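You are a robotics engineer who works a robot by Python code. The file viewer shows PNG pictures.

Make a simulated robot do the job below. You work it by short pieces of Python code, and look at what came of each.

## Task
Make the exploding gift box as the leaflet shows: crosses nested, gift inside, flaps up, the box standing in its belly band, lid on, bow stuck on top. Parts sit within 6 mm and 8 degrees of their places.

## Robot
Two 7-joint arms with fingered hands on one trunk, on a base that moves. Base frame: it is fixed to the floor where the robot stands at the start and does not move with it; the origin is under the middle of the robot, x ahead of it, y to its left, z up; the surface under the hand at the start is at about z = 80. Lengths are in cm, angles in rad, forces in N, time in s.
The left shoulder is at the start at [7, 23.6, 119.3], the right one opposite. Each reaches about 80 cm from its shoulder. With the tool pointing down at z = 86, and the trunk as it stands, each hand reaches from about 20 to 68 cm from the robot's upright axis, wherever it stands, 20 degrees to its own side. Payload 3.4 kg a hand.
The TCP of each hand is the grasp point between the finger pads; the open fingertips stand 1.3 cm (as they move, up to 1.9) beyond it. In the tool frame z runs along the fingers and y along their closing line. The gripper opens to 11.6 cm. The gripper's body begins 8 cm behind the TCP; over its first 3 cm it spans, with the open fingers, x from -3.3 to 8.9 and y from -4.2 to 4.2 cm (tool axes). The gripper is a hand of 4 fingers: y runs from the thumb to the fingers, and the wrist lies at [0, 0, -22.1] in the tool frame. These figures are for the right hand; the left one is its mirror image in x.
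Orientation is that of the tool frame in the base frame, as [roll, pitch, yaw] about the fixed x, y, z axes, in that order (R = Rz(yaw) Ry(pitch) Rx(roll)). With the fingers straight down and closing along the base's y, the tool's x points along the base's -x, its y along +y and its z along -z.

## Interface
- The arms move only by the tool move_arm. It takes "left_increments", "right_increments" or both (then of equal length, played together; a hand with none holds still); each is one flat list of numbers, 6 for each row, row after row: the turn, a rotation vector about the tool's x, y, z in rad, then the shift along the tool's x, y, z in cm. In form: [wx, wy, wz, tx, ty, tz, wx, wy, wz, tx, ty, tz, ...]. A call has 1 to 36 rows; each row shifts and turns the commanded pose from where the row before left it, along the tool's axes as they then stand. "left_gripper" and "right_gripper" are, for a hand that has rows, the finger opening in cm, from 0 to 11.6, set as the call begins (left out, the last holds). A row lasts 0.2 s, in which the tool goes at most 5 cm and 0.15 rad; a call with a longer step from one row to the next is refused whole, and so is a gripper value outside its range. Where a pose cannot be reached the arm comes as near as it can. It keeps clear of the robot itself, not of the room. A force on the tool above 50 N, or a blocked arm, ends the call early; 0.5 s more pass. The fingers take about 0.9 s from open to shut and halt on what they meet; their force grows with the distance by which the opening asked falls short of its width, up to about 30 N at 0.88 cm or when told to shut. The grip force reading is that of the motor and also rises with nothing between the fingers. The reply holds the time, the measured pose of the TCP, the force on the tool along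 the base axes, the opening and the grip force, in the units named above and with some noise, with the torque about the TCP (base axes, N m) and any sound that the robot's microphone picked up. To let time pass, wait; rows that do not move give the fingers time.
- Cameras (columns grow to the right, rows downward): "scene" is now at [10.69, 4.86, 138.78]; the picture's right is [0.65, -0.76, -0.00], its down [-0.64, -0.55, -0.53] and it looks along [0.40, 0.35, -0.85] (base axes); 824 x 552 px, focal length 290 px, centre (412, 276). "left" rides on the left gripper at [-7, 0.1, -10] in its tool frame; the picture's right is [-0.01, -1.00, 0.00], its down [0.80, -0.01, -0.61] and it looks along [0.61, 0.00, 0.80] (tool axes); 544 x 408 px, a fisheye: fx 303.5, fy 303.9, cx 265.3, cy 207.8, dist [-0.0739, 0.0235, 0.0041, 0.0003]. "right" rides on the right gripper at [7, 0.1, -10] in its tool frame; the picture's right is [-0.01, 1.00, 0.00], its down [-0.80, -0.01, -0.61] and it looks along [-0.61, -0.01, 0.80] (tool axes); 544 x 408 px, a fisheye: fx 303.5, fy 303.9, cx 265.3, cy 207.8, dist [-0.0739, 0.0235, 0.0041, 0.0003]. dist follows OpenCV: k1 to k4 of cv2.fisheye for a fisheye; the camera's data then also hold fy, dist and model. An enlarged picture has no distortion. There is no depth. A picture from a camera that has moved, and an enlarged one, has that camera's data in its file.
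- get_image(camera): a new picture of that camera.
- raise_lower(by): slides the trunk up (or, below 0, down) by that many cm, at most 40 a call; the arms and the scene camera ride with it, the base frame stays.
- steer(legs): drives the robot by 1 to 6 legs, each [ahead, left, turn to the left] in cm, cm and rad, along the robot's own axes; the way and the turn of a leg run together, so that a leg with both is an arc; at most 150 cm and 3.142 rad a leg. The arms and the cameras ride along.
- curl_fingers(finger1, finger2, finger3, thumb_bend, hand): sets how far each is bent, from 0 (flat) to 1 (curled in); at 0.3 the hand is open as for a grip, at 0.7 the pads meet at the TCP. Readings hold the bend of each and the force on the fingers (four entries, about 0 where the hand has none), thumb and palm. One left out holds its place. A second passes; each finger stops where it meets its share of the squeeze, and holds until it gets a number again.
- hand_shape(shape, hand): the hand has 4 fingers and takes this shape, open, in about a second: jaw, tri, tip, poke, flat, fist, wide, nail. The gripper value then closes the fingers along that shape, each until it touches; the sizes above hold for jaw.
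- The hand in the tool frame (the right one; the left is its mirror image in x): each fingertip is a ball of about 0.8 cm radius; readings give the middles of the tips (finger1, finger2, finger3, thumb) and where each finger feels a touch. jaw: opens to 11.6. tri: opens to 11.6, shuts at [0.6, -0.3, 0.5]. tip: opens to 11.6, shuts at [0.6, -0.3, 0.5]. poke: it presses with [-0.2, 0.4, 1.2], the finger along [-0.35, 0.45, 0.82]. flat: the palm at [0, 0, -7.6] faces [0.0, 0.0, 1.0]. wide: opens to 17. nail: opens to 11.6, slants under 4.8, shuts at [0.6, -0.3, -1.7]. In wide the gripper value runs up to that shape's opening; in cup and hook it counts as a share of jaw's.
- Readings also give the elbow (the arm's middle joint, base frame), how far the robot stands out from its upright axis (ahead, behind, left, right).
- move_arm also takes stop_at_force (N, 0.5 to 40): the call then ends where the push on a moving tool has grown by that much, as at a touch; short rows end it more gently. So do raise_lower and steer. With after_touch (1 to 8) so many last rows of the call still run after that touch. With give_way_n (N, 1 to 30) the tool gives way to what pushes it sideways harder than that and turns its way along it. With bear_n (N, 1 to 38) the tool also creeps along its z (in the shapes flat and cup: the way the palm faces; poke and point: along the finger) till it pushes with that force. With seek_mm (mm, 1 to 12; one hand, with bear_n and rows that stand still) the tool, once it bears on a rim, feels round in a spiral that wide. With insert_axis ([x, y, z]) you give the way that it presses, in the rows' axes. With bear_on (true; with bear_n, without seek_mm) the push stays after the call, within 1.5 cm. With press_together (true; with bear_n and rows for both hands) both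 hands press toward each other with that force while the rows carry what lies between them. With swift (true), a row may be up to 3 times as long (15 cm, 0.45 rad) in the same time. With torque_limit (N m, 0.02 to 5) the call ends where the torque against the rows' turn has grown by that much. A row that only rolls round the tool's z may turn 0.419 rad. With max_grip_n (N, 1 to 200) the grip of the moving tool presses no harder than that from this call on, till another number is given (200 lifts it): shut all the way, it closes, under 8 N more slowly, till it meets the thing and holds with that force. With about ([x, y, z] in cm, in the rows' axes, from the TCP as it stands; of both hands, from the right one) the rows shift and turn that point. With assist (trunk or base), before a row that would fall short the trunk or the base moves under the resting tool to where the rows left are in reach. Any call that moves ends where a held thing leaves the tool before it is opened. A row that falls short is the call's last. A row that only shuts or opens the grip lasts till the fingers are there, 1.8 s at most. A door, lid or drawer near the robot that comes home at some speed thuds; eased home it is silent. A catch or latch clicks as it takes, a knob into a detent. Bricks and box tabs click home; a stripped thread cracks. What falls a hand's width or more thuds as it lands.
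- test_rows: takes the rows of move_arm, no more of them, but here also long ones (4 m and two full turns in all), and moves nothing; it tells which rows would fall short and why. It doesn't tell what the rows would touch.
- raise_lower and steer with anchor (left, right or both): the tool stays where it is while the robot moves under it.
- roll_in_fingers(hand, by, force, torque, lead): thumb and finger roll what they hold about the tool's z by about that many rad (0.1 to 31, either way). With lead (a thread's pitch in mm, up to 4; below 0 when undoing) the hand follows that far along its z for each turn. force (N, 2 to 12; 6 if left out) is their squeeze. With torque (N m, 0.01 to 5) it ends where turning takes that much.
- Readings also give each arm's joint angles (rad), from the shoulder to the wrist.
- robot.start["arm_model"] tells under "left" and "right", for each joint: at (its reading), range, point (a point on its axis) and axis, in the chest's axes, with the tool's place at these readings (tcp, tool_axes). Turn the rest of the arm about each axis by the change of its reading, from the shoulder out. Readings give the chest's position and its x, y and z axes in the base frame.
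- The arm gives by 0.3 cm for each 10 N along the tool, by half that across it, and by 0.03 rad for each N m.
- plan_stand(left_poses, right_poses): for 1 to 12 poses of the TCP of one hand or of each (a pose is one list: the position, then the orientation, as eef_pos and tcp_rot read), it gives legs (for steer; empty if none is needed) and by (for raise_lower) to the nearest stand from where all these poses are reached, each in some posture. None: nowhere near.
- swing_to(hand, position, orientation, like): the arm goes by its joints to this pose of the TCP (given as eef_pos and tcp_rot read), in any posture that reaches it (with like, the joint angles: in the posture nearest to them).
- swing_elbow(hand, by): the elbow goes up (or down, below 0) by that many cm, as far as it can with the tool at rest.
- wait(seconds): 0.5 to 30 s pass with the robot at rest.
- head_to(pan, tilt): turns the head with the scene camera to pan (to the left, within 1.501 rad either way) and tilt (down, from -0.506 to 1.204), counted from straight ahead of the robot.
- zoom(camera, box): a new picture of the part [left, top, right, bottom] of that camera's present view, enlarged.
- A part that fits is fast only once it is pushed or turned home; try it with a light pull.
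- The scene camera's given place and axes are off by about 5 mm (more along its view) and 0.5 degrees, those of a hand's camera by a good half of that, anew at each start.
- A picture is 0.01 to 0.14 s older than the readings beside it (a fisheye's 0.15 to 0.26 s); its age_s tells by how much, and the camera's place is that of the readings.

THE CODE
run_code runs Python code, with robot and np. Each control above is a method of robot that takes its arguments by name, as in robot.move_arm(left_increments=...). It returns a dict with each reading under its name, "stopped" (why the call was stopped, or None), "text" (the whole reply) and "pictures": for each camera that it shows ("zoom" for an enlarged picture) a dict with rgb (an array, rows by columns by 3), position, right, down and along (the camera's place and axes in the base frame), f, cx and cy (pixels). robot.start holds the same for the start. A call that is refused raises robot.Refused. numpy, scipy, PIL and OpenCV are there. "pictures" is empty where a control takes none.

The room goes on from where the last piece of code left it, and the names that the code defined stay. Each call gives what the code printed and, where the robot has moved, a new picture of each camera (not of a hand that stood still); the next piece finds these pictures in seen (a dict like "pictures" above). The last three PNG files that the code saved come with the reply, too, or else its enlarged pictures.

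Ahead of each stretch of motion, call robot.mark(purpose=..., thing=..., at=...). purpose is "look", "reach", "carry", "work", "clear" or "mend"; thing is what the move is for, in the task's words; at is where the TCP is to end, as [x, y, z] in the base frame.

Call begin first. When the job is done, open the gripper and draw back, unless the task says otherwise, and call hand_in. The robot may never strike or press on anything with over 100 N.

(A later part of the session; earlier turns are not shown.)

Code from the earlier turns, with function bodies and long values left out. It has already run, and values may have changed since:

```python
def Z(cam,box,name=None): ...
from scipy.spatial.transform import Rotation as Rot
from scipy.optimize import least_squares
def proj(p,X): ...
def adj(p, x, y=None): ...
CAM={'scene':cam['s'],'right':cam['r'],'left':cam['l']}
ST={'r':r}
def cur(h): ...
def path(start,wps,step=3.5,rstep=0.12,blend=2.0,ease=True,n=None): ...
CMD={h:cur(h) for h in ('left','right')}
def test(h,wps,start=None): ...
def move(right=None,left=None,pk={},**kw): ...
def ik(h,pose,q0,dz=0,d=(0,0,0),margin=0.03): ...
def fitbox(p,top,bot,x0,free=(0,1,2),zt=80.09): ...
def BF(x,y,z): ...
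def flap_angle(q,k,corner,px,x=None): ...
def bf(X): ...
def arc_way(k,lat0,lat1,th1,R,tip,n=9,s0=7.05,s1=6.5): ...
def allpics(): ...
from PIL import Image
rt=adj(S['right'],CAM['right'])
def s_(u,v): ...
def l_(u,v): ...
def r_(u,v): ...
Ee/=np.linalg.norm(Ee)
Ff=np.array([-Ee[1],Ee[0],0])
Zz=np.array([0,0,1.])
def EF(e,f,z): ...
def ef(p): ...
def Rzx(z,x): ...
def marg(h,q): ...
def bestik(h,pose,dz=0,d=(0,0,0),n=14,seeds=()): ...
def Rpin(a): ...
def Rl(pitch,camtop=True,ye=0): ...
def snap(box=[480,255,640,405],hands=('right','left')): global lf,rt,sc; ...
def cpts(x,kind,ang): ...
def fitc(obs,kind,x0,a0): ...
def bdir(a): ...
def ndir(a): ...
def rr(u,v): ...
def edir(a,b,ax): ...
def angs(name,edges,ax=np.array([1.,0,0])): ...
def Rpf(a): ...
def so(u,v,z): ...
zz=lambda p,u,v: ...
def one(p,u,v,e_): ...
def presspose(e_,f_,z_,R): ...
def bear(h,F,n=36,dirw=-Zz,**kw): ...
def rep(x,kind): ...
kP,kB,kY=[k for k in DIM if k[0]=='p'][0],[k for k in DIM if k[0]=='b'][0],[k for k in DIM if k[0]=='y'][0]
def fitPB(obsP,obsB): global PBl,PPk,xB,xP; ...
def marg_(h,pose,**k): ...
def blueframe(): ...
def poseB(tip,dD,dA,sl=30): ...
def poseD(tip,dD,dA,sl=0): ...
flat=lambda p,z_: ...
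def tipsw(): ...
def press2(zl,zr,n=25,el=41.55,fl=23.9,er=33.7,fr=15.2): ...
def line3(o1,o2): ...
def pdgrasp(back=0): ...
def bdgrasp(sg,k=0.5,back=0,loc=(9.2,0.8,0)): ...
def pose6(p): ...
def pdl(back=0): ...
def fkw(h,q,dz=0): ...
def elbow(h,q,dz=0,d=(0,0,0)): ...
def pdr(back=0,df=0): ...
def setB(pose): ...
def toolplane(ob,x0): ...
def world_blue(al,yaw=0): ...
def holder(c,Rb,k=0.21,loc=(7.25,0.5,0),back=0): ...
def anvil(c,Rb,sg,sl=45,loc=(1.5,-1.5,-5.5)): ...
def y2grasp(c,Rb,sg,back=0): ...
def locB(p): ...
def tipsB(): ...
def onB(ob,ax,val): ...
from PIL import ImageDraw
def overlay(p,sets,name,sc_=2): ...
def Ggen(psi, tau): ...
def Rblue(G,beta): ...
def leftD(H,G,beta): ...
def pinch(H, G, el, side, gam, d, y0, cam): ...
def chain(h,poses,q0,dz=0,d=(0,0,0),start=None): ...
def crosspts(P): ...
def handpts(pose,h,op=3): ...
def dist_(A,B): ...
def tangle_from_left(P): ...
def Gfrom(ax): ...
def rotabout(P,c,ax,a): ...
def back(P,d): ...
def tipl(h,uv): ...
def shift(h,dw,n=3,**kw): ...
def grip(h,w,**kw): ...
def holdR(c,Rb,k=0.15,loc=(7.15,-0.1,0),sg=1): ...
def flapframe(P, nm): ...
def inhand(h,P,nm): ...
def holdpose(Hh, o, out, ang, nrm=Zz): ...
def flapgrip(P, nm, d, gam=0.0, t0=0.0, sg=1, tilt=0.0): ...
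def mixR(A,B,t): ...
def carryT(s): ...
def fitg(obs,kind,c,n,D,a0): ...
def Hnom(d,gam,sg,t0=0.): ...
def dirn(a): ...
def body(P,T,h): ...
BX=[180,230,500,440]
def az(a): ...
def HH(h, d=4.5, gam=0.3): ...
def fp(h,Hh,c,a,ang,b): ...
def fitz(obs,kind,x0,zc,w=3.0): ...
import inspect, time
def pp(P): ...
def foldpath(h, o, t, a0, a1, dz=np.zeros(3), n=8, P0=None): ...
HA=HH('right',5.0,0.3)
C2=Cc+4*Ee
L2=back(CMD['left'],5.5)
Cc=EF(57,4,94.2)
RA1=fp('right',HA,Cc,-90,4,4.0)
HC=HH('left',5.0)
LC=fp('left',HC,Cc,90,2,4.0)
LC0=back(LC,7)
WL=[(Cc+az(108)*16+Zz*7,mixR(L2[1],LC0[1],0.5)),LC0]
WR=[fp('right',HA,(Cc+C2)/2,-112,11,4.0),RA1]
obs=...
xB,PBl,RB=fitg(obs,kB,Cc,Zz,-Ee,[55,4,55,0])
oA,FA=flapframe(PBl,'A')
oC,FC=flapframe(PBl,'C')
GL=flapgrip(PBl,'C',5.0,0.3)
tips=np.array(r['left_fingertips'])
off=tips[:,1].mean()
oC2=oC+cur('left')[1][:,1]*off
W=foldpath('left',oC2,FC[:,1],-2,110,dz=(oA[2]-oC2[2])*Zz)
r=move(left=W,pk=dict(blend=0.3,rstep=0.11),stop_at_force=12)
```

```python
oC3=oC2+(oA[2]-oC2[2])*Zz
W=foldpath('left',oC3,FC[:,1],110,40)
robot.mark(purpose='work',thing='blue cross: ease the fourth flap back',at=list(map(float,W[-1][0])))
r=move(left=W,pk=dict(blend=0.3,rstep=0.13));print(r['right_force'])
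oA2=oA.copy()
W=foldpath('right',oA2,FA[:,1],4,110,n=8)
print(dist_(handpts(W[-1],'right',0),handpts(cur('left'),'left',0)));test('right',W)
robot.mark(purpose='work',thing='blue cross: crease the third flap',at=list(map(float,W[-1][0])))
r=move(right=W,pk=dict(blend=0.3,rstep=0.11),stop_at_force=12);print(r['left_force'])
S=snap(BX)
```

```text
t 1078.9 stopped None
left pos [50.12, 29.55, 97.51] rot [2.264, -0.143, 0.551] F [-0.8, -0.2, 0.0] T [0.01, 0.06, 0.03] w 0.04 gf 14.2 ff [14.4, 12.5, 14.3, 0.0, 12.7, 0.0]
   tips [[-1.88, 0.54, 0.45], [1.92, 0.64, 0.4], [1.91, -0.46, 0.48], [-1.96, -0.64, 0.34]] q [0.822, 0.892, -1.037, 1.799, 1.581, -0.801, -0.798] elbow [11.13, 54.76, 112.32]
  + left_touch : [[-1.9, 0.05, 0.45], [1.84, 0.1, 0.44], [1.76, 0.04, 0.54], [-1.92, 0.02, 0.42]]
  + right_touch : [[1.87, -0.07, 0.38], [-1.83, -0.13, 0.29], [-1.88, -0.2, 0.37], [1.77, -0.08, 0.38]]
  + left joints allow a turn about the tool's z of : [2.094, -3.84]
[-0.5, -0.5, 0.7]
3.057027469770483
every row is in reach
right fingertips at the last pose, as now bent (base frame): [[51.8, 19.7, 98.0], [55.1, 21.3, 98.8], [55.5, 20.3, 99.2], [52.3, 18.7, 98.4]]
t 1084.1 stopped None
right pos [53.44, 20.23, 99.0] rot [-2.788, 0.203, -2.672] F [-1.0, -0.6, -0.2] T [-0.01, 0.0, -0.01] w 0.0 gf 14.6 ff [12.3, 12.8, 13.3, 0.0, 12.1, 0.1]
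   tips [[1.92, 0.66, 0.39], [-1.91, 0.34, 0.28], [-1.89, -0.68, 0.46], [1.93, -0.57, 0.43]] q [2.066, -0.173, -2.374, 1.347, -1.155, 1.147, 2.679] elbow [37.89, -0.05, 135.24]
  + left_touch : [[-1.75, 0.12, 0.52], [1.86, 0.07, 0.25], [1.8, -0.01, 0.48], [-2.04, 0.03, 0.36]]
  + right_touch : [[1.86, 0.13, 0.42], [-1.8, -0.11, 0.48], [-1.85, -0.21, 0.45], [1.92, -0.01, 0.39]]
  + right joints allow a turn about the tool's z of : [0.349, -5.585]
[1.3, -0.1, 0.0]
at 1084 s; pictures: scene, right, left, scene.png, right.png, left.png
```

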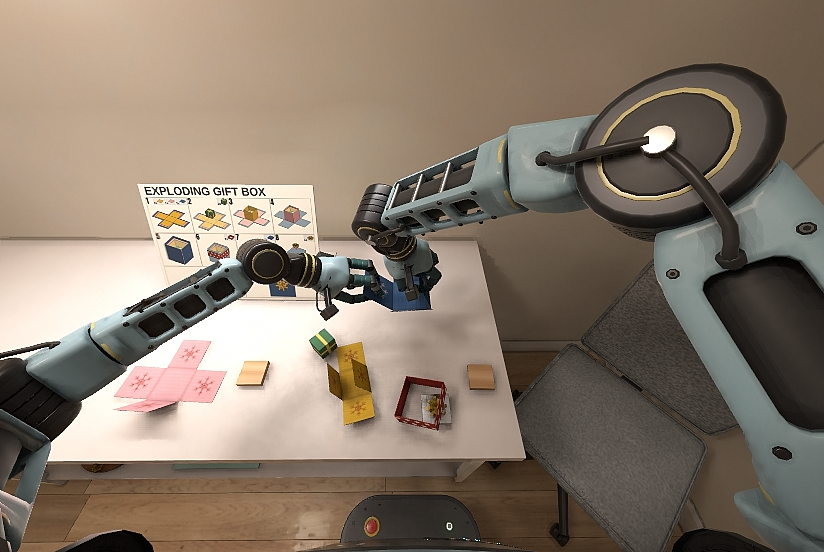

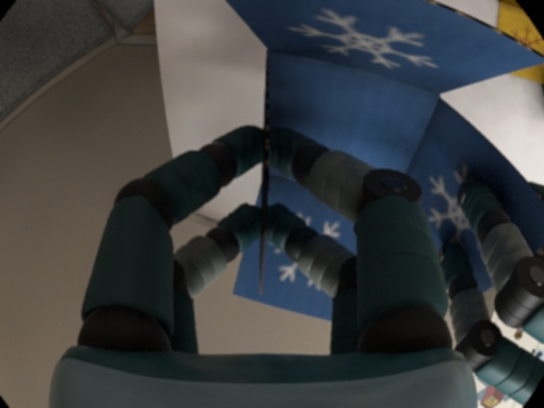

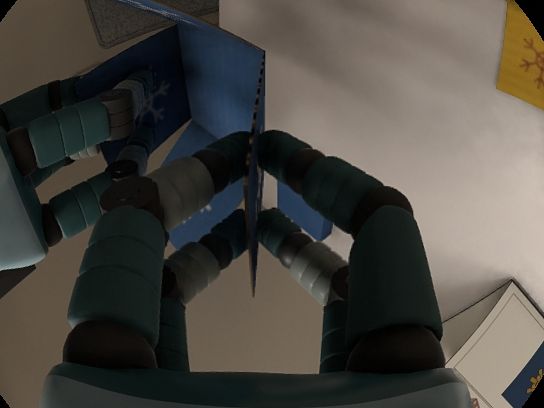

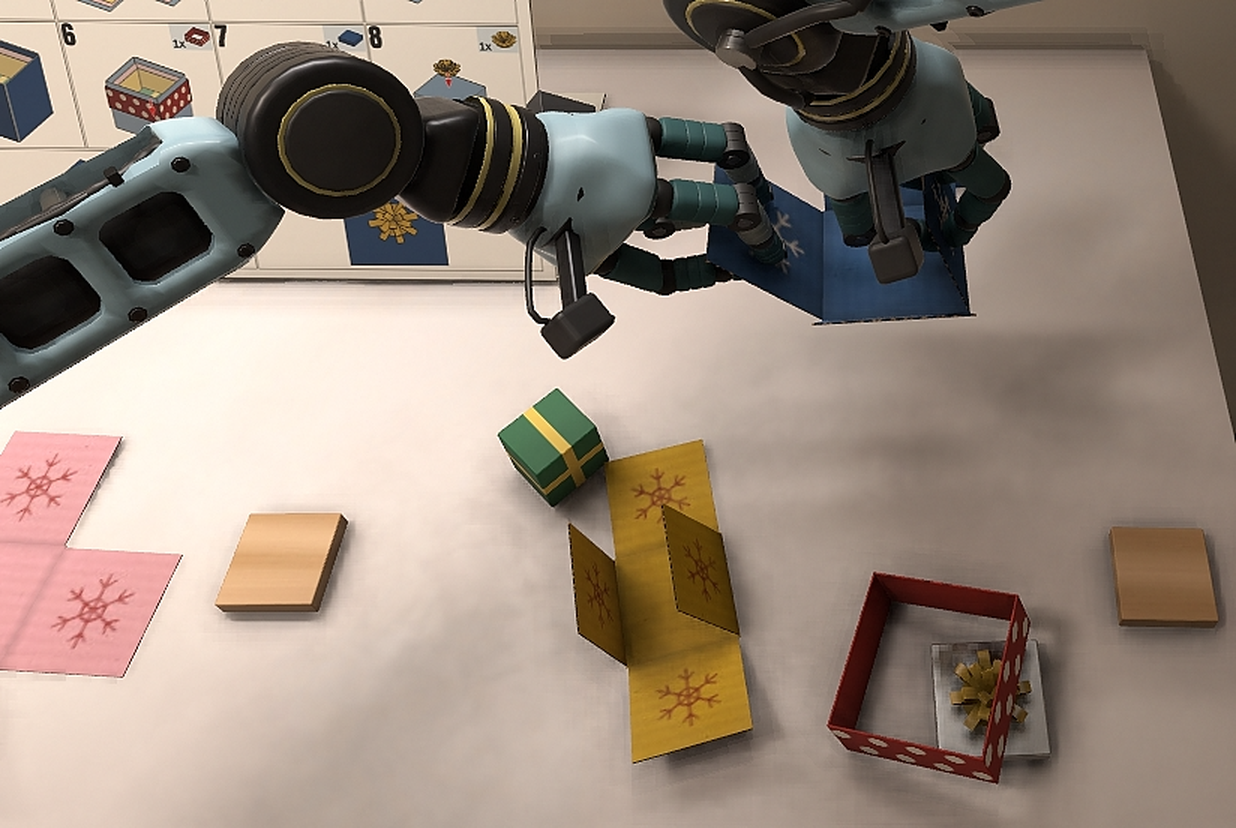

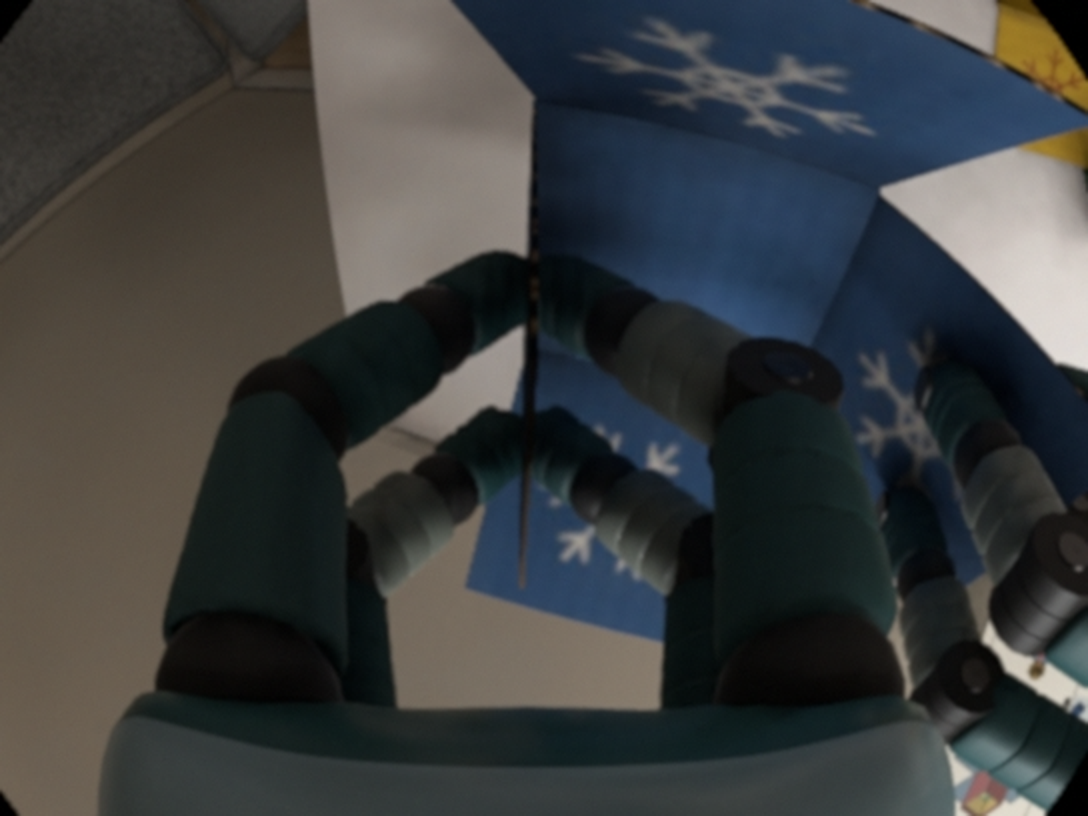

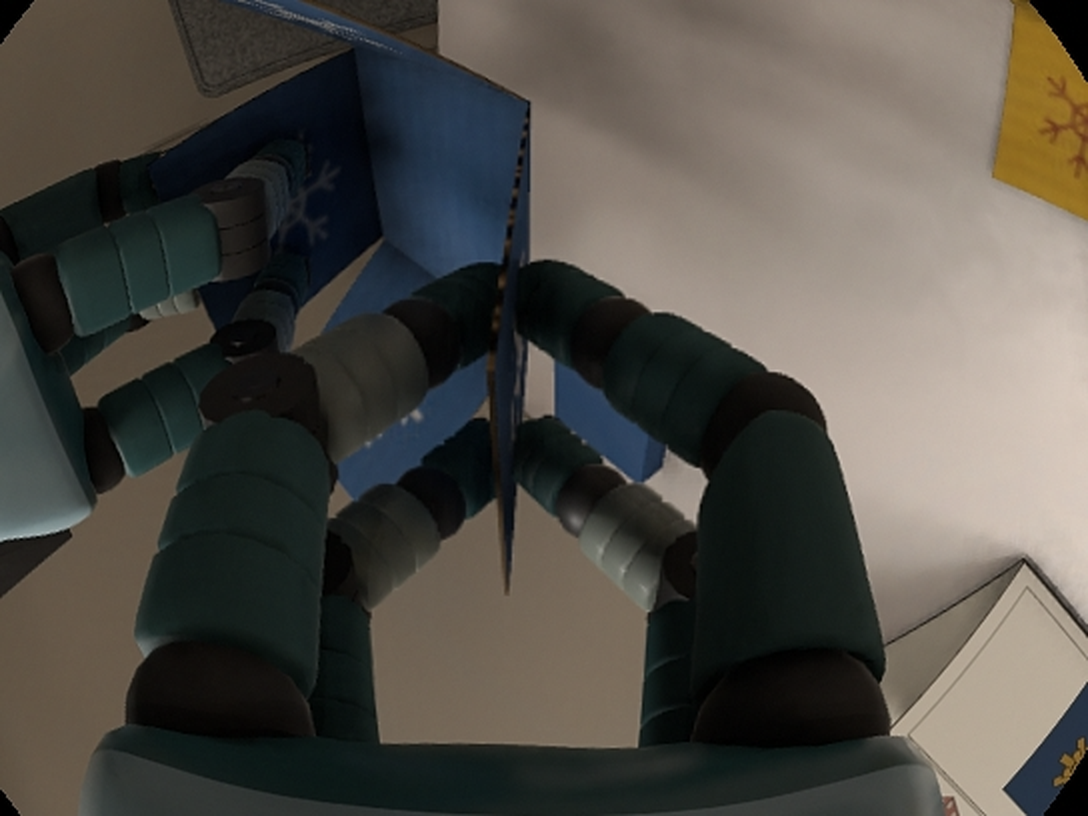

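```python
W=foldpath('right',oA2,FA[:,1],110,63,n=4)
robot.mark(purpose='work',thing='blue cross: ease the third flap back',at=list(map(float,W[-1][0])))
r=move(right=W,pk=dict(blend=0.3,rstep=0.12))
R2=back(CMD['right'],6)
robot.mark(purpose='clear',thing='blue cross',at=list(map(float,R2[0])))
grip('right',3.5)
move(right=[R2])
S=snap(BX)
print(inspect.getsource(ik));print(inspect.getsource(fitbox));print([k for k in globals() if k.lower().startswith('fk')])
```

```text
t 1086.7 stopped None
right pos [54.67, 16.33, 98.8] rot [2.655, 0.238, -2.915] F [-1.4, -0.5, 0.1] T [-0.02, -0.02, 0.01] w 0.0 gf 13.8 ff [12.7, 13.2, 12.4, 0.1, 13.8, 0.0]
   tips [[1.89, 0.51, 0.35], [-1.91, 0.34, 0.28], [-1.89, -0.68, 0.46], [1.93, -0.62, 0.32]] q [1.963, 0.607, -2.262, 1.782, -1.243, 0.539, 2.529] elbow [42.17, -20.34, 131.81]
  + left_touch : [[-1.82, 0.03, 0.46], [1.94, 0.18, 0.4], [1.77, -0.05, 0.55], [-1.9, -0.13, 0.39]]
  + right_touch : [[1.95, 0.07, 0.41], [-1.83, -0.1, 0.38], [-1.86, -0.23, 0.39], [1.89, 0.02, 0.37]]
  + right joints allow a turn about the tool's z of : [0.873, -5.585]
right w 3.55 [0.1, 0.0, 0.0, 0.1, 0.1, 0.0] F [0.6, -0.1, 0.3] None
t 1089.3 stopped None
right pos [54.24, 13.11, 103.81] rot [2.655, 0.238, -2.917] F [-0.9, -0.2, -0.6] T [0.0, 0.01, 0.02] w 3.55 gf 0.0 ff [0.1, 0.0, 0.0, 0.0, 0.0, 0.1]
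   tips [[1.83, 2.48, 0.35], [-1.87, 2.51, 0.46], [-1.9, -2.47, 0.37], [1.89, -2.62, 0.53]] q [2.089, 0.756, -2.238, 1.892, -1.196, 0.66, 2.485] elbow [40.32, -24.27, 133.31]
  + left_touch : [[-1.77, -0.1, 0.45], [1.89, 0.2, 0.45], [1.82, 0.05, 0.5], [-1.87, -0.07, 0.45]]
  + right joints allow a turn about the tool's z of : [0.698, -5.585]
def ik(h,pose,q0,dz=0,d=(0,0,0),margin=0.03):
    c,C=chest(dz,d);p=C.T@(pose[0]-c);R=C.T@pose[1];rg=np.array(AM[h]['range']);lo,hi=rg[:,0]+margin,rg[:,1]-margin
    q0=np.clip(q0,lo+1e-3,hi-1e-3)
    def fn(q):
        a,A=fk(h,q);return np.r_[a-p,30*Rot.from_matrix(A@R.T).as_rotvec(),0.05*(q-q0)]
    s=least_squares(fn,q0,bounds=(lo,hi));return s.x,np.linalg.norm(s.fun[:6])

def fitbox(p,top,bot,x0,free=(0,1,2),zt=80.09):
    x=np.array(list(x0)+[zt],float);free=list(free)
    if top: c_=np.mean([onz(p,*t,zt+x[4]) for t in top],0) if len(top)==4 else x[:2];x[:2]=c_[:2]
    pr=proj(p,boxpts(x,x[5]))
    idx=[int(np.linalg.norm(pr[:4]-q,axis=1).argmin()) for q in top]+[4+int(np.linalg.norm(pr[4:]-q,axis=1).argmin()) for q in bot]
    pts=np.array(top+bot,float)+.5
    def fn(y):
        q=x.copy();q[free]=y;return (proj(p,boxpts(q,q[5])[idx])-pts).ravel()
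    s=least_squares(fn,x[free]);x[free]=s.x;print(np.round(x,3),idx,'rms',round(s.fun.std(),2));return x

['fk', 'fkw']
at 1089 s; pictures: scene, right, scene.png, right.png, left.png
```

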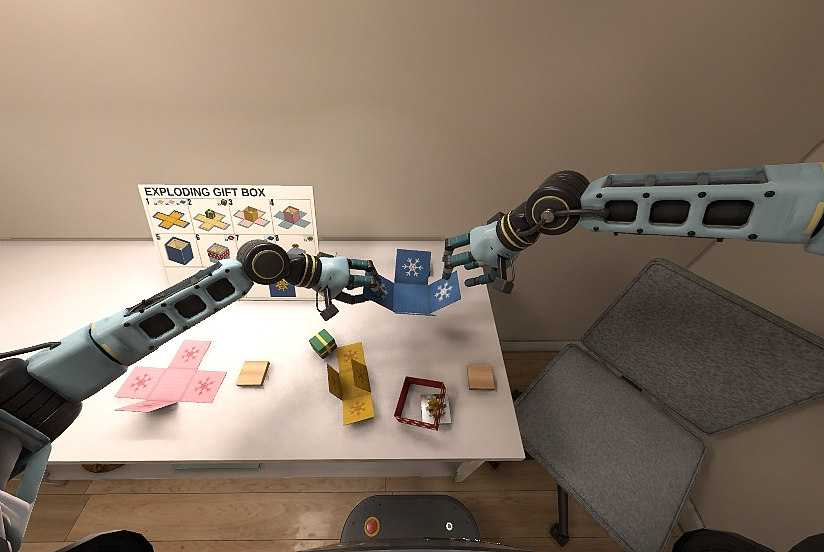

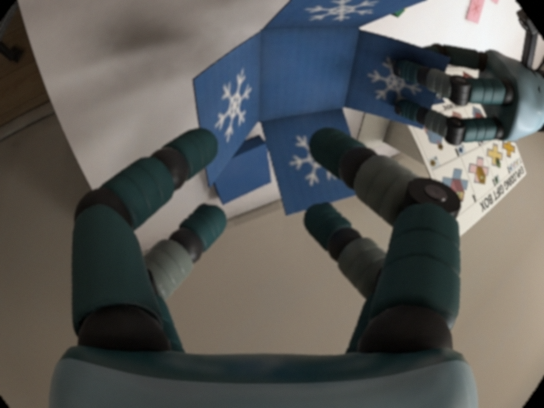

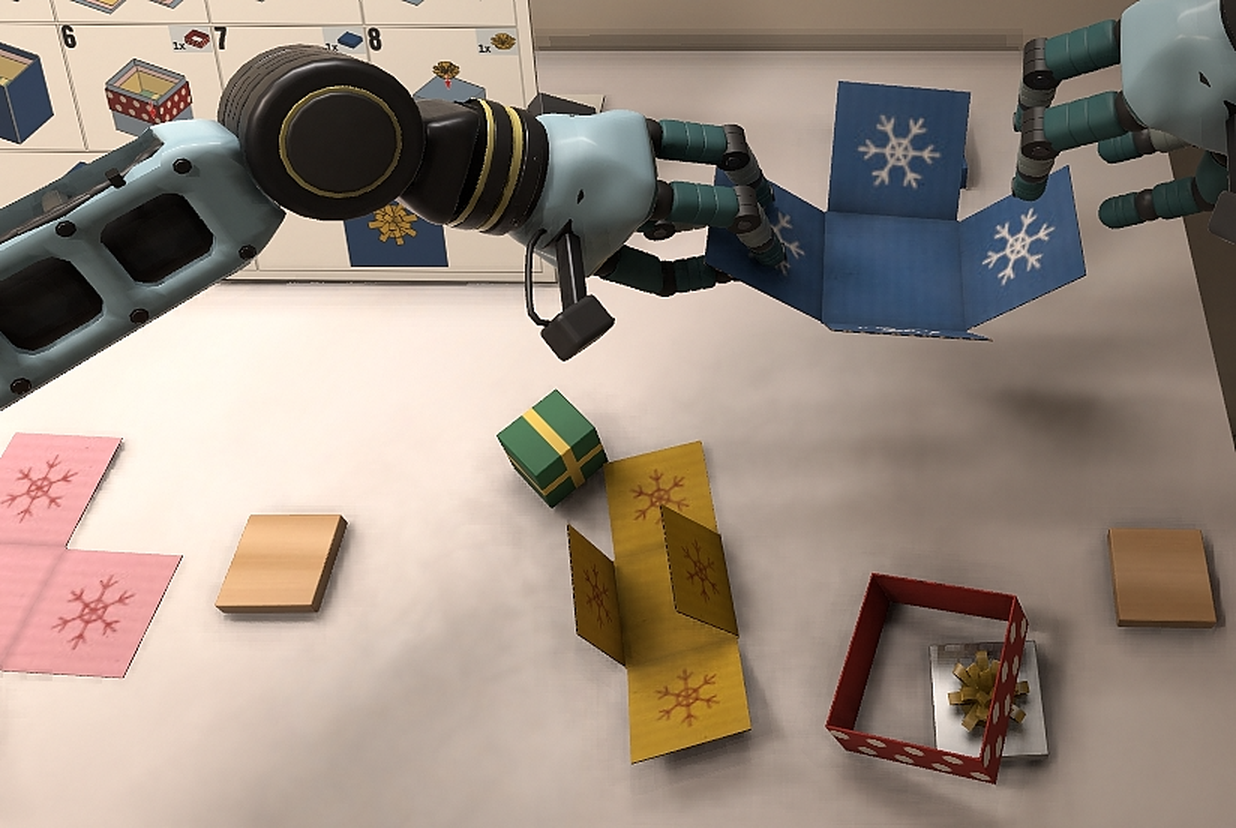

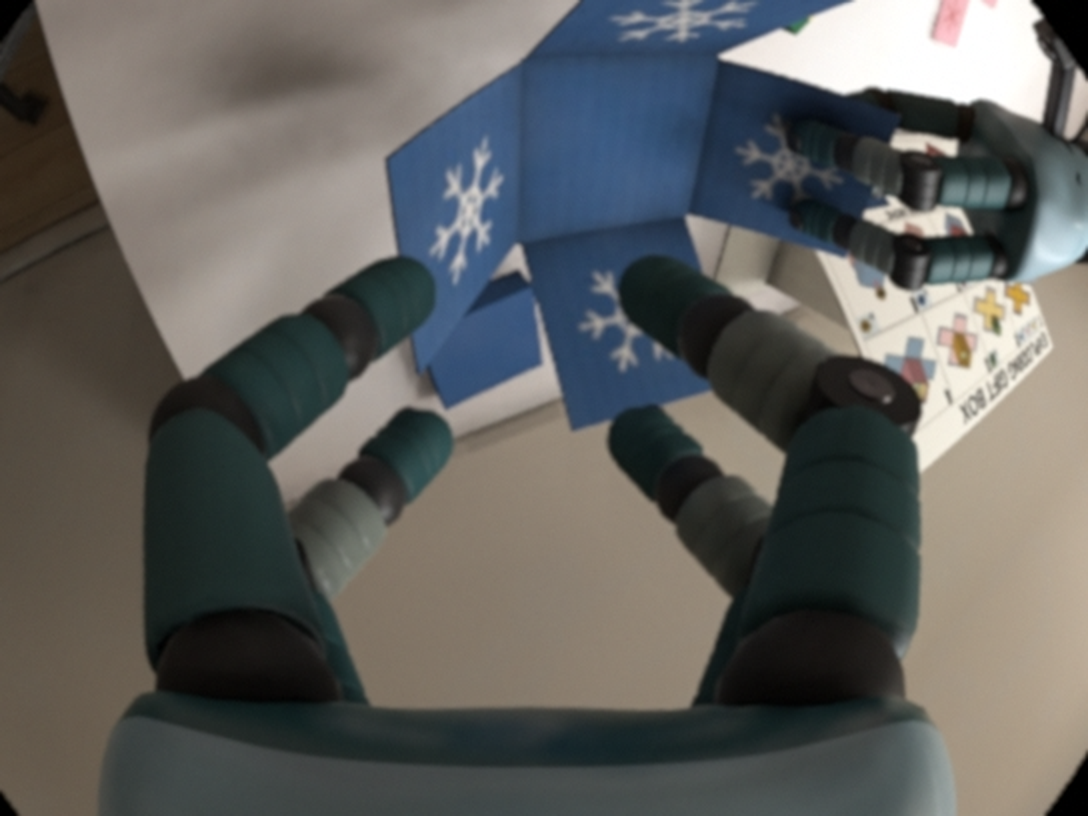

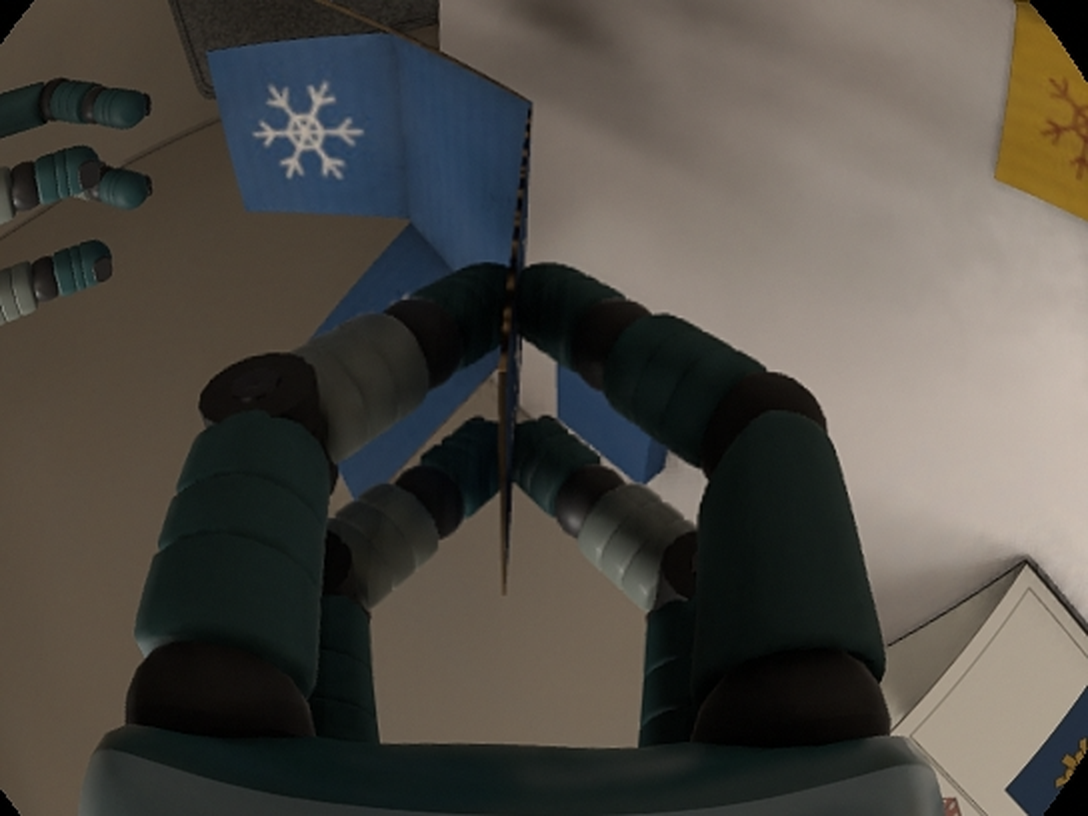

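```python
obs={'BtC':[s_(839,81)],'BtA':[s_(970,92),r_(573,430)],'BhC':[s_(828,211),r_(688,215)],'BhA':[s_(959,220),r_(522,244),l_(410,221)],'DhC':[s_(823,322),r_(721,58),l_(531,102)],'DhA':[s_(968,330),r_(526,58)],'DtA':[s_(991,340)],'AtD':[s_(1086,275),r_(387,159),l_(208,52)],'AtB':[s_(1069,166),r_(419,373),l_(246,211)],'CtB':[l_(505,595)],'CtD':[s_(705,260),r_(899,113)]}
xB,PBl,RB=fitg(obs,kB,Cc,Zz,-Ee,[55,55,55,30])
Hl=inhand('left',PBl,'C');print(Hl)
# band
def bandpts(x,w=4.18,h=3.55):
    R=Rot.from_rotvec(x[3:6]).as_matrix();o={}
    for k,(a,b) in dict(FL=(1,1),FR=(1,-1),NR=(-1,-1),NL=(-1,1)).items():
        o[k]=x[:3]+R@np.array([a*w,b*w,0]);o[k+'b']=x[:3]+R@np.array([a*w,b*w,-h])
    return o
def fitband(obs,x0,zc={},w=3.):
    def fn(v):
        P=bandpts(v);res=[]
        for k,ls in obs.items():
            for p,u,vv in ls: res+=list((np.array(proj(p,P[k])).ravel()-[u,vv])/p['f']*np.linalg.norm(P[k]-p['position']))
        return np.r_[res,[w*(P[k][2]-z) for k,z in zc.items()]]
    s=least_squares(fn,x0,loss='soft_l1',f_scale=0.1);print(np.abs(s.fun).max().round(2));P=bandpts(s.x);print({k:ef(v).round(2).tolist() for k,v in P.items()});return s.x,P,Rot.from_rotvec(s.x[3:6]).as_matrix()
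a1=EF(.945,-.328,0);a2=EF(.264,.926,-.27);x0=np.r_[EF(38.4,3.7,84.6),Rot.from_matrix(np.c_[a1,a2,np.cross(a1,a2)]).as_rotvec()]
xN,PN,RN=fitband({'FL':[s_(873,573)],'FR':[s_(1019,596)],'NR':[s_(996,783)],'NL':[s_(825,728)]},x0,{'FLb':80.08,'NLb':80.08})
```

```text
[0.04 0.02 0.06 0.06 0.16 0.17 0.01 0.06 0.08 0.18 0.11 0.25 0.12 0.02 0.02 0.06 0.07 0.02 0.05 0.04 0.05 0.15 0.23]
blue c [56.74  4.21 93.75] n [ 0.01 -0.12  0.99] D [-1.    0.01  0.01] ang DABC [53. 46. 54. 35.]
   {'DhC': [52.8, 8.1, 94.3], 'DhA': [52.7, 0.4, 93.3], 'BhC': [60.8, 8.0, 94.2], 'BhA': [60.7, 0.3, 93.2], 'DtC': [48.2, 7.3, 100.5], 'DtA': [48.1, -0.3, 99.6], 'CtD': [53.0, 14.0, 99.6], 'CtB': [60.8, 13.9, 99.4]}
(array([ 4.93, -0.15, -0.27]), array([[ 0.27,  0.04, -0.96],
       [-0.96, -0.03, -0.27],
       [-0.04,  1.  ,  0.03]]))
1.09
{'FL': [43.22, 5.63, 83.59], 'FLb': [43.08, 5.11, 80.08], 'FR': [41.09, -2.36, 84.86], 'FRb': [40.96, -2.88, 81.35], 'NR': [33.01, -0.21, 84.85], 'NRb': [32.88, -0.73, 81.34], 'NL': [35.14, 7.77, 83.59], 'NLb': [35.0, 7.25, 80.08]}
at 1089 s; pictures: none, as the robot has not moved
```

```python
zb=Z('scene',[390,365,460,440],'z.png')
site=EF(56,3,80.08)
def bandgrip(c,RN_,opt,tilt):
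    a1,a2,n=RN_.T
    y={'far':a1,'near':-a1,'left':a2,'right':-a2}[opt]
    R=np.c_[np.cross(y,-n),y,-n];R=R@Rot.from_rotvec([0,tilt,0]).as_matrix()
    return c-n*1.3,R
RN0=np.c_[a1,a2,np.cross(a1,a2)];RS=np.c_[Ee,Ff,Zz]
qn=[0.9,0.5,-1.1,1.8,0.9,-1.5,-0.5]
for opt in ('far','near','left'):
  for tilt in (-0.35,0,0.35):
    G=bandgrip(EF(38.4,3.7,84.6),RN0,opt,tilt);Pp=bandgrip(site+3.55*Zz,RS,opt,tilt)
    print(opt,tilt,pp(G))
    for nm,q0,st in (('cur',ST['r']['right_joint angles'],cur('right')),('norm',qn,None)):
        print('   ',nm,chain('right',[back(G,8),G,Pp],q0,start=st))
```

```text
far -0.35 p [38.28  3.37 83.35] z [-0.19 -0.55 -0.81] y [ 0.94 -0.33  0.  ] x [ 0.27  0.77 -0.58]
    cur [(0.03, 36.4, [1.25, -0.37, -0.63, 0.06, -2.83, 1.85, 2.97]), (0.03, 35.5, [1.08, -0.3, -0.58, 0.06, -2.83, 1.66, 2.97]), (0.03, 19.6, [1.15, -0.28, -0.44, 0.06, -2.83, 1.32, 2.97])]
    norm [(0.03, 0.0, [1.21, -0.3, -1.73, 1.03, 1.37, -1.98, 1.7]), (0.18, 0.0, [1.15, -0.17, -1.87, 1.15, 1.37, -1.83, 1.74]), (0.12, 0.0, [1.13, -0.28, -1.59, 0.52, 1.02, -1.52, 0.87])]
far 0 p [38.28  3.37 83.35] z [-0.09 -0.26 -0.96] y [ 0.94 -0.33  0.  ] x [ 0.32  0.91 -0.27]
    cur [(0.34, 0.0, [1.75, -0.06, -2.1, 1.65, 1.83, -1.29, 1.88]), (0.33, 0.0, [1.61, -0.08, -2.24, 1.6, 1.71, -1.16, 1.9]), (0.41, 0.0, [1.44, 0.01, -2.12, 1.01, 1.77, -1.04, 0.96])]
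    norm [(0.3, 0.0, [1.31, 0.09, -1.7, 1.65, 1.38, -1.71, 1.9]), (0.44, 0.0, [1.2, 0.13, -1.82, 1.6, 1.26, -1.57, 1.87]), (0.49, 0.0, [1.22, 0.09, -1.7, 1.01, 1.34, -1.26, 0.95])]
far 0.35 p [38.28  3.37 83.35] z [ 0.02  0.07 -1.  ] y [ 0.94 -0.33  0.  ] x [0.33 0.94 0.08]
    cur [(0.32, 0.0, [1.93, 0.21, -2.24, 2.07, 1.59, -0.83, 2.05]), (0.3, 0.0, [1.65, 0.18, -2.27, 1.9, 1.35, -0.84, 2.1]), (0.6, 0.0, [1.36, 0.28, -1.97, 1.17, 1.84, -0.81, 0.75])]
    norm [(0.3, 0.0, [0.89, 0.45, -1.32, 2.07, 0.98, -1.71, 1.79]), (0.48, 0.0, [0.8, 0.43, -1.43, 1.9, 0.83, -1.53, 1.72]), (0.69, 0.0, [0.92, 0.29, -1.24, 1.17, 1.22, -1.19, 0.73])]
near -0.35 p [38.28  3.37 83.35] z [ 0.02  0.07 -1.  ] y [-0.94  0.33  0.  ] x [-0.33 -0.94 -0.08]
    cur [(0.3, 0.0, [1.95, 0.19, -2.26, 2.07, -1.53, 0.8, 2.05]), (0.3, 0.0, [1.65, 0.18, -2.27, 1.9, -1.79, 0.84, 2.1]), (0.6, 0.0, [1.36, 0.28, -1.97, 1.17, -1.3, 0.81, 0.75])]
    norm [(0.37, 0.0, [0.99, 0.47, -1.41, 2.07, 1.04, -1.64, -1.31]), (0.54, 0.0, [0.89, 0.44, -1.52, 1.9, 0.89, -1.47, -1.37]), (0.6, 0.0, [0.97, 0.3, -1.32, 1.17, 1.28, -1.15, -2.4])]
near 0 p [38.28  3.37 83.35] z [-0.09 -0.26 -0.96] y [-0.94  0.33  0.  ] x [-0.32 -0.91  0.27]
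    cur [(0.3, 0.0, [1.82, -0.1, -2.17, 1.65, -1.23, 1.21, 1.86]), (0.3, 0.0, [1.63, -0.09, -2.27, 1.6, -1.4, 1.13, 1.9]), (0.4, 0.0, [1.46, 0.0, -2.15, 1.01, -1.35, 1.03, 0.96])]
    norm [(0.3, 0.0, [1.31, 0.09, -1.7, 1.65, 1.38, -1.71, -1.24]), (0.44, 0.0, [1.2, 0.13, -1.82, 1.6, 1.26, -1.57, -1.28]), (0.49, 0.0, [1.22, 0.09, -1.7, 1.01, 1.34, -1.26, -2.19])]
near 0.35 p [38.28  3.37 83.35] z [-0.19 -0.55 -0.81] y [-0.94  0.33  0.  ] x [-0.27 -0.77  0.58]
    cur [(0.05, 0.0, [1.4, -0.36, -1.99, 1.03, -1.44, 1.8, 1.71]), (0.17, 0.0, [1.29, -0.23, -2.06, 1.15, -1.55, 1.69, 1.76]), (0.12, 0.0, [1.13, -0.28, -1.61, 0.52, -2.1, 1.52, 0.88])]
    norm [(0.03, 0.0, [1.21, -0.3, -1.73, 1.03, 1.37, -1.98, -1.44]), (0.18, 0.0, [1.15, -0.17, -1.87, 1.15, 1.37, -1.83, -1.4]), (0.12, 0.0, [1.13, -0.28, -1.6, 0.52, 1.03, -1.52, -2.27])]
left -0.35 p [38.28  3.37 83.35] z [ 0.25 -0.33 -0.91] y [ 0.26  0.93 -0.27] x [-0.93  0.17 -0.32]
    cur [(0.03, 10.4, [2.42, -0.37, -2.46, 1.89, -0.64, 0.68, 2.97]), (0.03, 11.6, [1.95, -0.37, -2.54, 1.51, -0.9, 0.88, 2.97]), (0.03, 2.2, [1.7, -0.13, -2.54, 1.29, -1.45, 0.62, 2.97])]
    norm [(0.3, 0.0, [1.43, -0.07, -1.91, 1.83, 1.23, -1.71, 0.59]), (0.38, 0.0, [1.34, -0.02, -2.06, 1.73, 1.1, -1.55, 0.55]), (0.54, 0.0, [1.39, 0.18, -2.03, 1.41, 1.05, -1.0, -0.08])]
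left 0 p [38.28  3.37 83.35] z [-0.09 -0.26 -0.96] y [ 0.26  0.93 -0.27] x [-0.96  0.28  0.01]
    cur [(0.03, 2.1, [2.17, -0.37, -2.49, 1.65, -0.59, 0.87, 2.97]), (0.03, 4.5, [1.85, -0.33, -2.54, 1.47, -0.79, 0.92, 2.97]), (0.3, 0.0, [1.51, -0.04, -2.27, 1.01, -1.21, 0.96, 2.5])]
    norm [(0.3, 0.0, [1.31, 0.09, -1.7, 1.65, 1.38, -1.71, 0.27]), (0.44, 0.0, [1.2, 0.13, -1.82, 1.6, 1.26, -1.57, 0.24]), (0.49, 0.0, [1.21, 0.09, -1.69, 1.01, 1.34, -1.26, -0.62])]
left 0.35 p [38.28  3.37 83.35] z [-0.41 -0.14 -0.9 ] y [ 0.26  0.93 -0.27] x [-0.87  0.35  0.34]
    cur [(0.12, 0.0, [1.79, -0.12, -2.34, 1.31, -0.72, 1.25, 2.88]), (0.1, 0.0, [1.68, -0.17, -2.46, 1.35, -0.75, 1.06, 2.9]), (0.1, 1.8, [1.24, -0.3, -2.19, 0.2, -0.97, 1.45, 2.01])]
    norm [(0.3, 0.0, [1.27, 0.11, -1.63, 1.31, 1.64, -1.71, -0.03]), (0.43, 0.0, [1.15, 0.14, -1.72, 1.35, 1.55, -1.57, -0.02]), (0.12, 1.8, [1.18, -0.28, -1.6, 0.2, 1.57, -1.5, -1.11])]
at 1089 s; pictures: z.png
```

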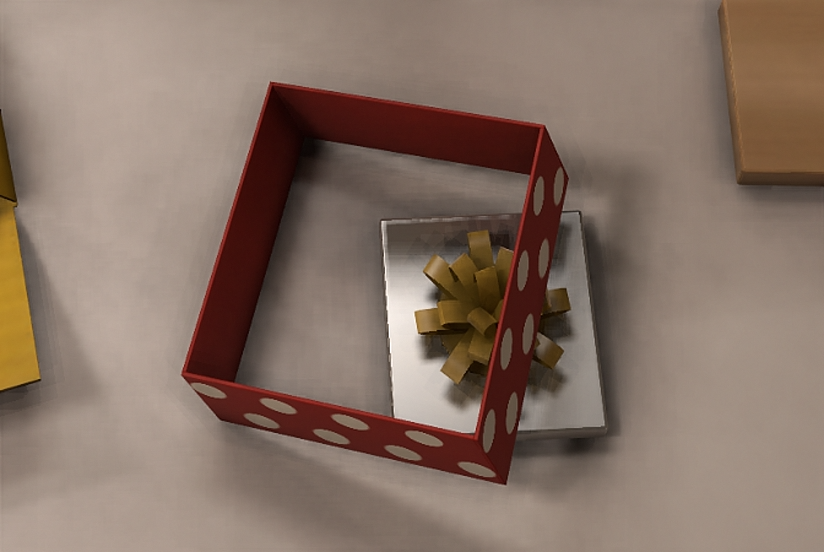

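```python
zb=adj(zb,CAM['scene'])
z_=lambda u,v:(zb,u,v)
xN,PN,RN=fitband({'FL':[z_(271,82)],'FR':[z_(544,125)],'NR':[z_(477,437)],'NL':[z_(182,374)],'NLb':[z_(222,420)],'NRb':[z_(506,484)],'FRb':[z_(569,176)]},x0,{'FLb':80.08,'NLb':80.08})
G=bandgrip(xN[:3],RN,'near',-0.35);G0=back(G,7.5);print(pp(G))
P0=CMD['right']
WR=[(EF(46,-5,103),mixR(P0[1],G[1],0.5)),(G0[0]+3*Zz-1*Ff,mixR(P0[1],G[1],0.92)),G0]
# left: same grip, base level, cross centre to ef(56,18,93.5)
cB=xB[:3];Rw=np.c_[-Ee,-Ff,Zz]
def carry(h,c0,R0,c1,R1,P=None):
    P=P or CMD[h];Q=R1@R0.T;return c1+Q@(P[0]-c0),Q@P[1]
Lw=carry('left',cB,RB,EF(56,18,93.5),Rw);print(pp(Lw))
pr=path(CMD['right'],WR);pl=path(CMD['left'],[Lw],n=len(pr));X0=crosspts(PBl);PL=CMD['left']
print(len(pr),min(dist_(handpts(a,'right',10.6),((X0-PL[0])@PL[1]@b[1].T+b[0],np.zeros(len(X0)))) for a,b in zip(pr,pl)))
print(chain('right',WR+[G],ST['r']['right_joint angles'],start=cur('right')));test('right',WR+[G])
```

```text
0.06
{'FL': [43.27, 5.62, 83.48], 'FLb': [42.97, 4.62, 80.08], 'FR': [40.92, -2.03, 85.92], 'FRb': [40.62, -3.02, 82.52], 'NR': [32.93, 0.43, 85.92], 'NRb': [32.63, -0.56, 82.52], 'NL': [35.28, 8.07, 83.47], 'NLb': [34.98, 7.08, 80.08]}
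p [37.99  2.66 83.45] z [ 0.02  0.05 -1.  ] y [-0.96  0.29 -0.  ] x [-0.29 -0.95 -0.05]
p [56.19 26.09 96.16] z [ 0.27 -0.8  -0.54] y [ 0.03 -0.55  0.83] x [0.96 0.24 0.13]
14 4.516843785929942
[(0.36, 0.0, [2.15, 0.76, -2.21, 2.1, -1.22, 0.9, 2.03]), (0.34, 0.0, [2.0, 0.32, -2.23, 2.15, -1.5, 0.84, 2.05]), (0.31, 0.0, [1.93, 0.21, -2.25, 2.07, -1.54, 0.84, 2.01]), (0.3, 0.0, [1.65, 0.19, -2.27, 1.92, -1.78, 0.86, 2.05])]
every row is in reach
right fingertips at the last pose, as now bent (base frame): [[32.5, 12.9, 83.0], [32.4, 16.7, 83.1], [37.4, 16.8, 83.2], [37.6, 13.0, 82.9]]
at 1089 s; pictures: scene
```

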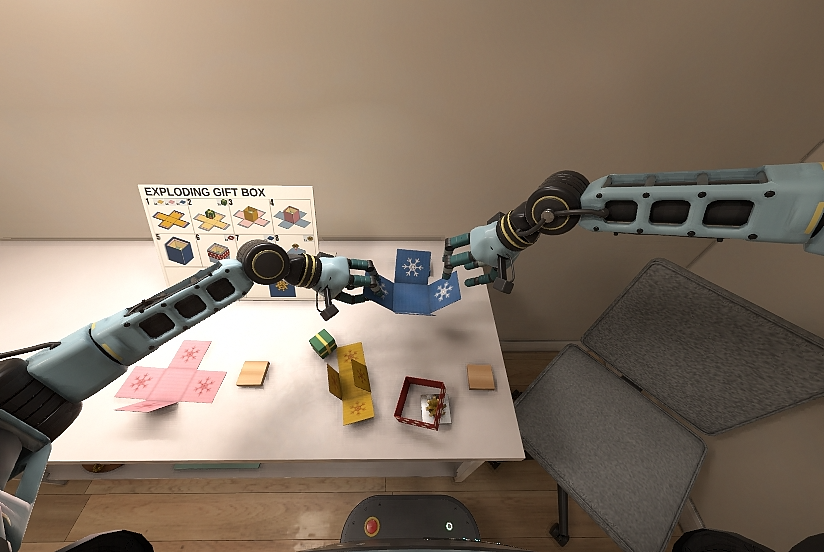

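```python
robot.mark(purpose='reach',thing='belly band',at=list(map(float,G0[0])))
move(right=WR,left=[Lw],right_gripper=10.8)
S=snap(BX)
def drawband(p,P,name,sc_=2):
    im=Image.fromarray(p['rgb']).resize((p['rgb'].shape[1]*sc_,p['rgb'].shape[0]*sc_),Image.LANCZOS);d=ImageDraw.Draw(im)
    K=['FL','FR','NR','NL']
    for i in range(4):
        for a,b in ((K[i],K[(i+1)%4]),(K[i]+'b',K[(i+1)%4]+'b'),(K[i],K[i]+'b')):
            uv=(proj(p,np.linspace(P[a],P[b],8))+.5)*sc_-.5;d.line([tuple(x) for x in uv],fill='cyan',width=1)
    im.save(name)
drawband(rt,PN,'right.png')
```

```text
t 1093.2 stopped None
right pos [35.11, 14.5, 90.84] rot [-3.14, 0.049, -1.546] F [0.5, -0.5, 0.5] T [-0.02, -0.05, 0.02] w 10.74 gf 0.0 ff [0.0, 0.1, 0.0, 0.1, 0.1, 0.0]
   tips [[1.94, 6.2, 0.56], [-1.91, 6.22, 0.51], [-1.84, -6.2, 0.5], [1.92, -6.21, 0.37]] q [1.936, 0.211, -2.246, 2.077, -1.536, 0.845, 2.016] elbow [42.73, -9.57, 131.87]
left pos [44.76, 42.76, 96.02] rot [2.14, -0.125, 0.576] F [-0.7, -0.5, -0.8] T [-0.02, -0.01, 0.0] w 0.04 gf 14.1 ff [13.7, 13.1, 13.5, 0.1, 13.1, 0.0]
   tips [[-1.89, 0.48, 0.48], [1.91, 0.75, 0.4], [1.9, -0.4, 0.38], [-1.96, -0.64, 0.34]] q [0.541, 1.161, -0.792, 1.662, 2.162, -0.867, -1.438] elbow [3.21, 56.65, 113.95]
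  + left_touch : [[-1.78, 0.04, 0.54], [1.94, 0.21, 0.41], [1.78, 0.09, 0.45], [-1.9, -0.11, 0.41]]
  + left joints allow a turn about the tool's z of : [1.571, -4.712]
  + right joints allow a turn about the tool's z of : [1.047, -4.887]
at 1093 s; pictures: scene, right, left, scene.png, left.png, right.png
```

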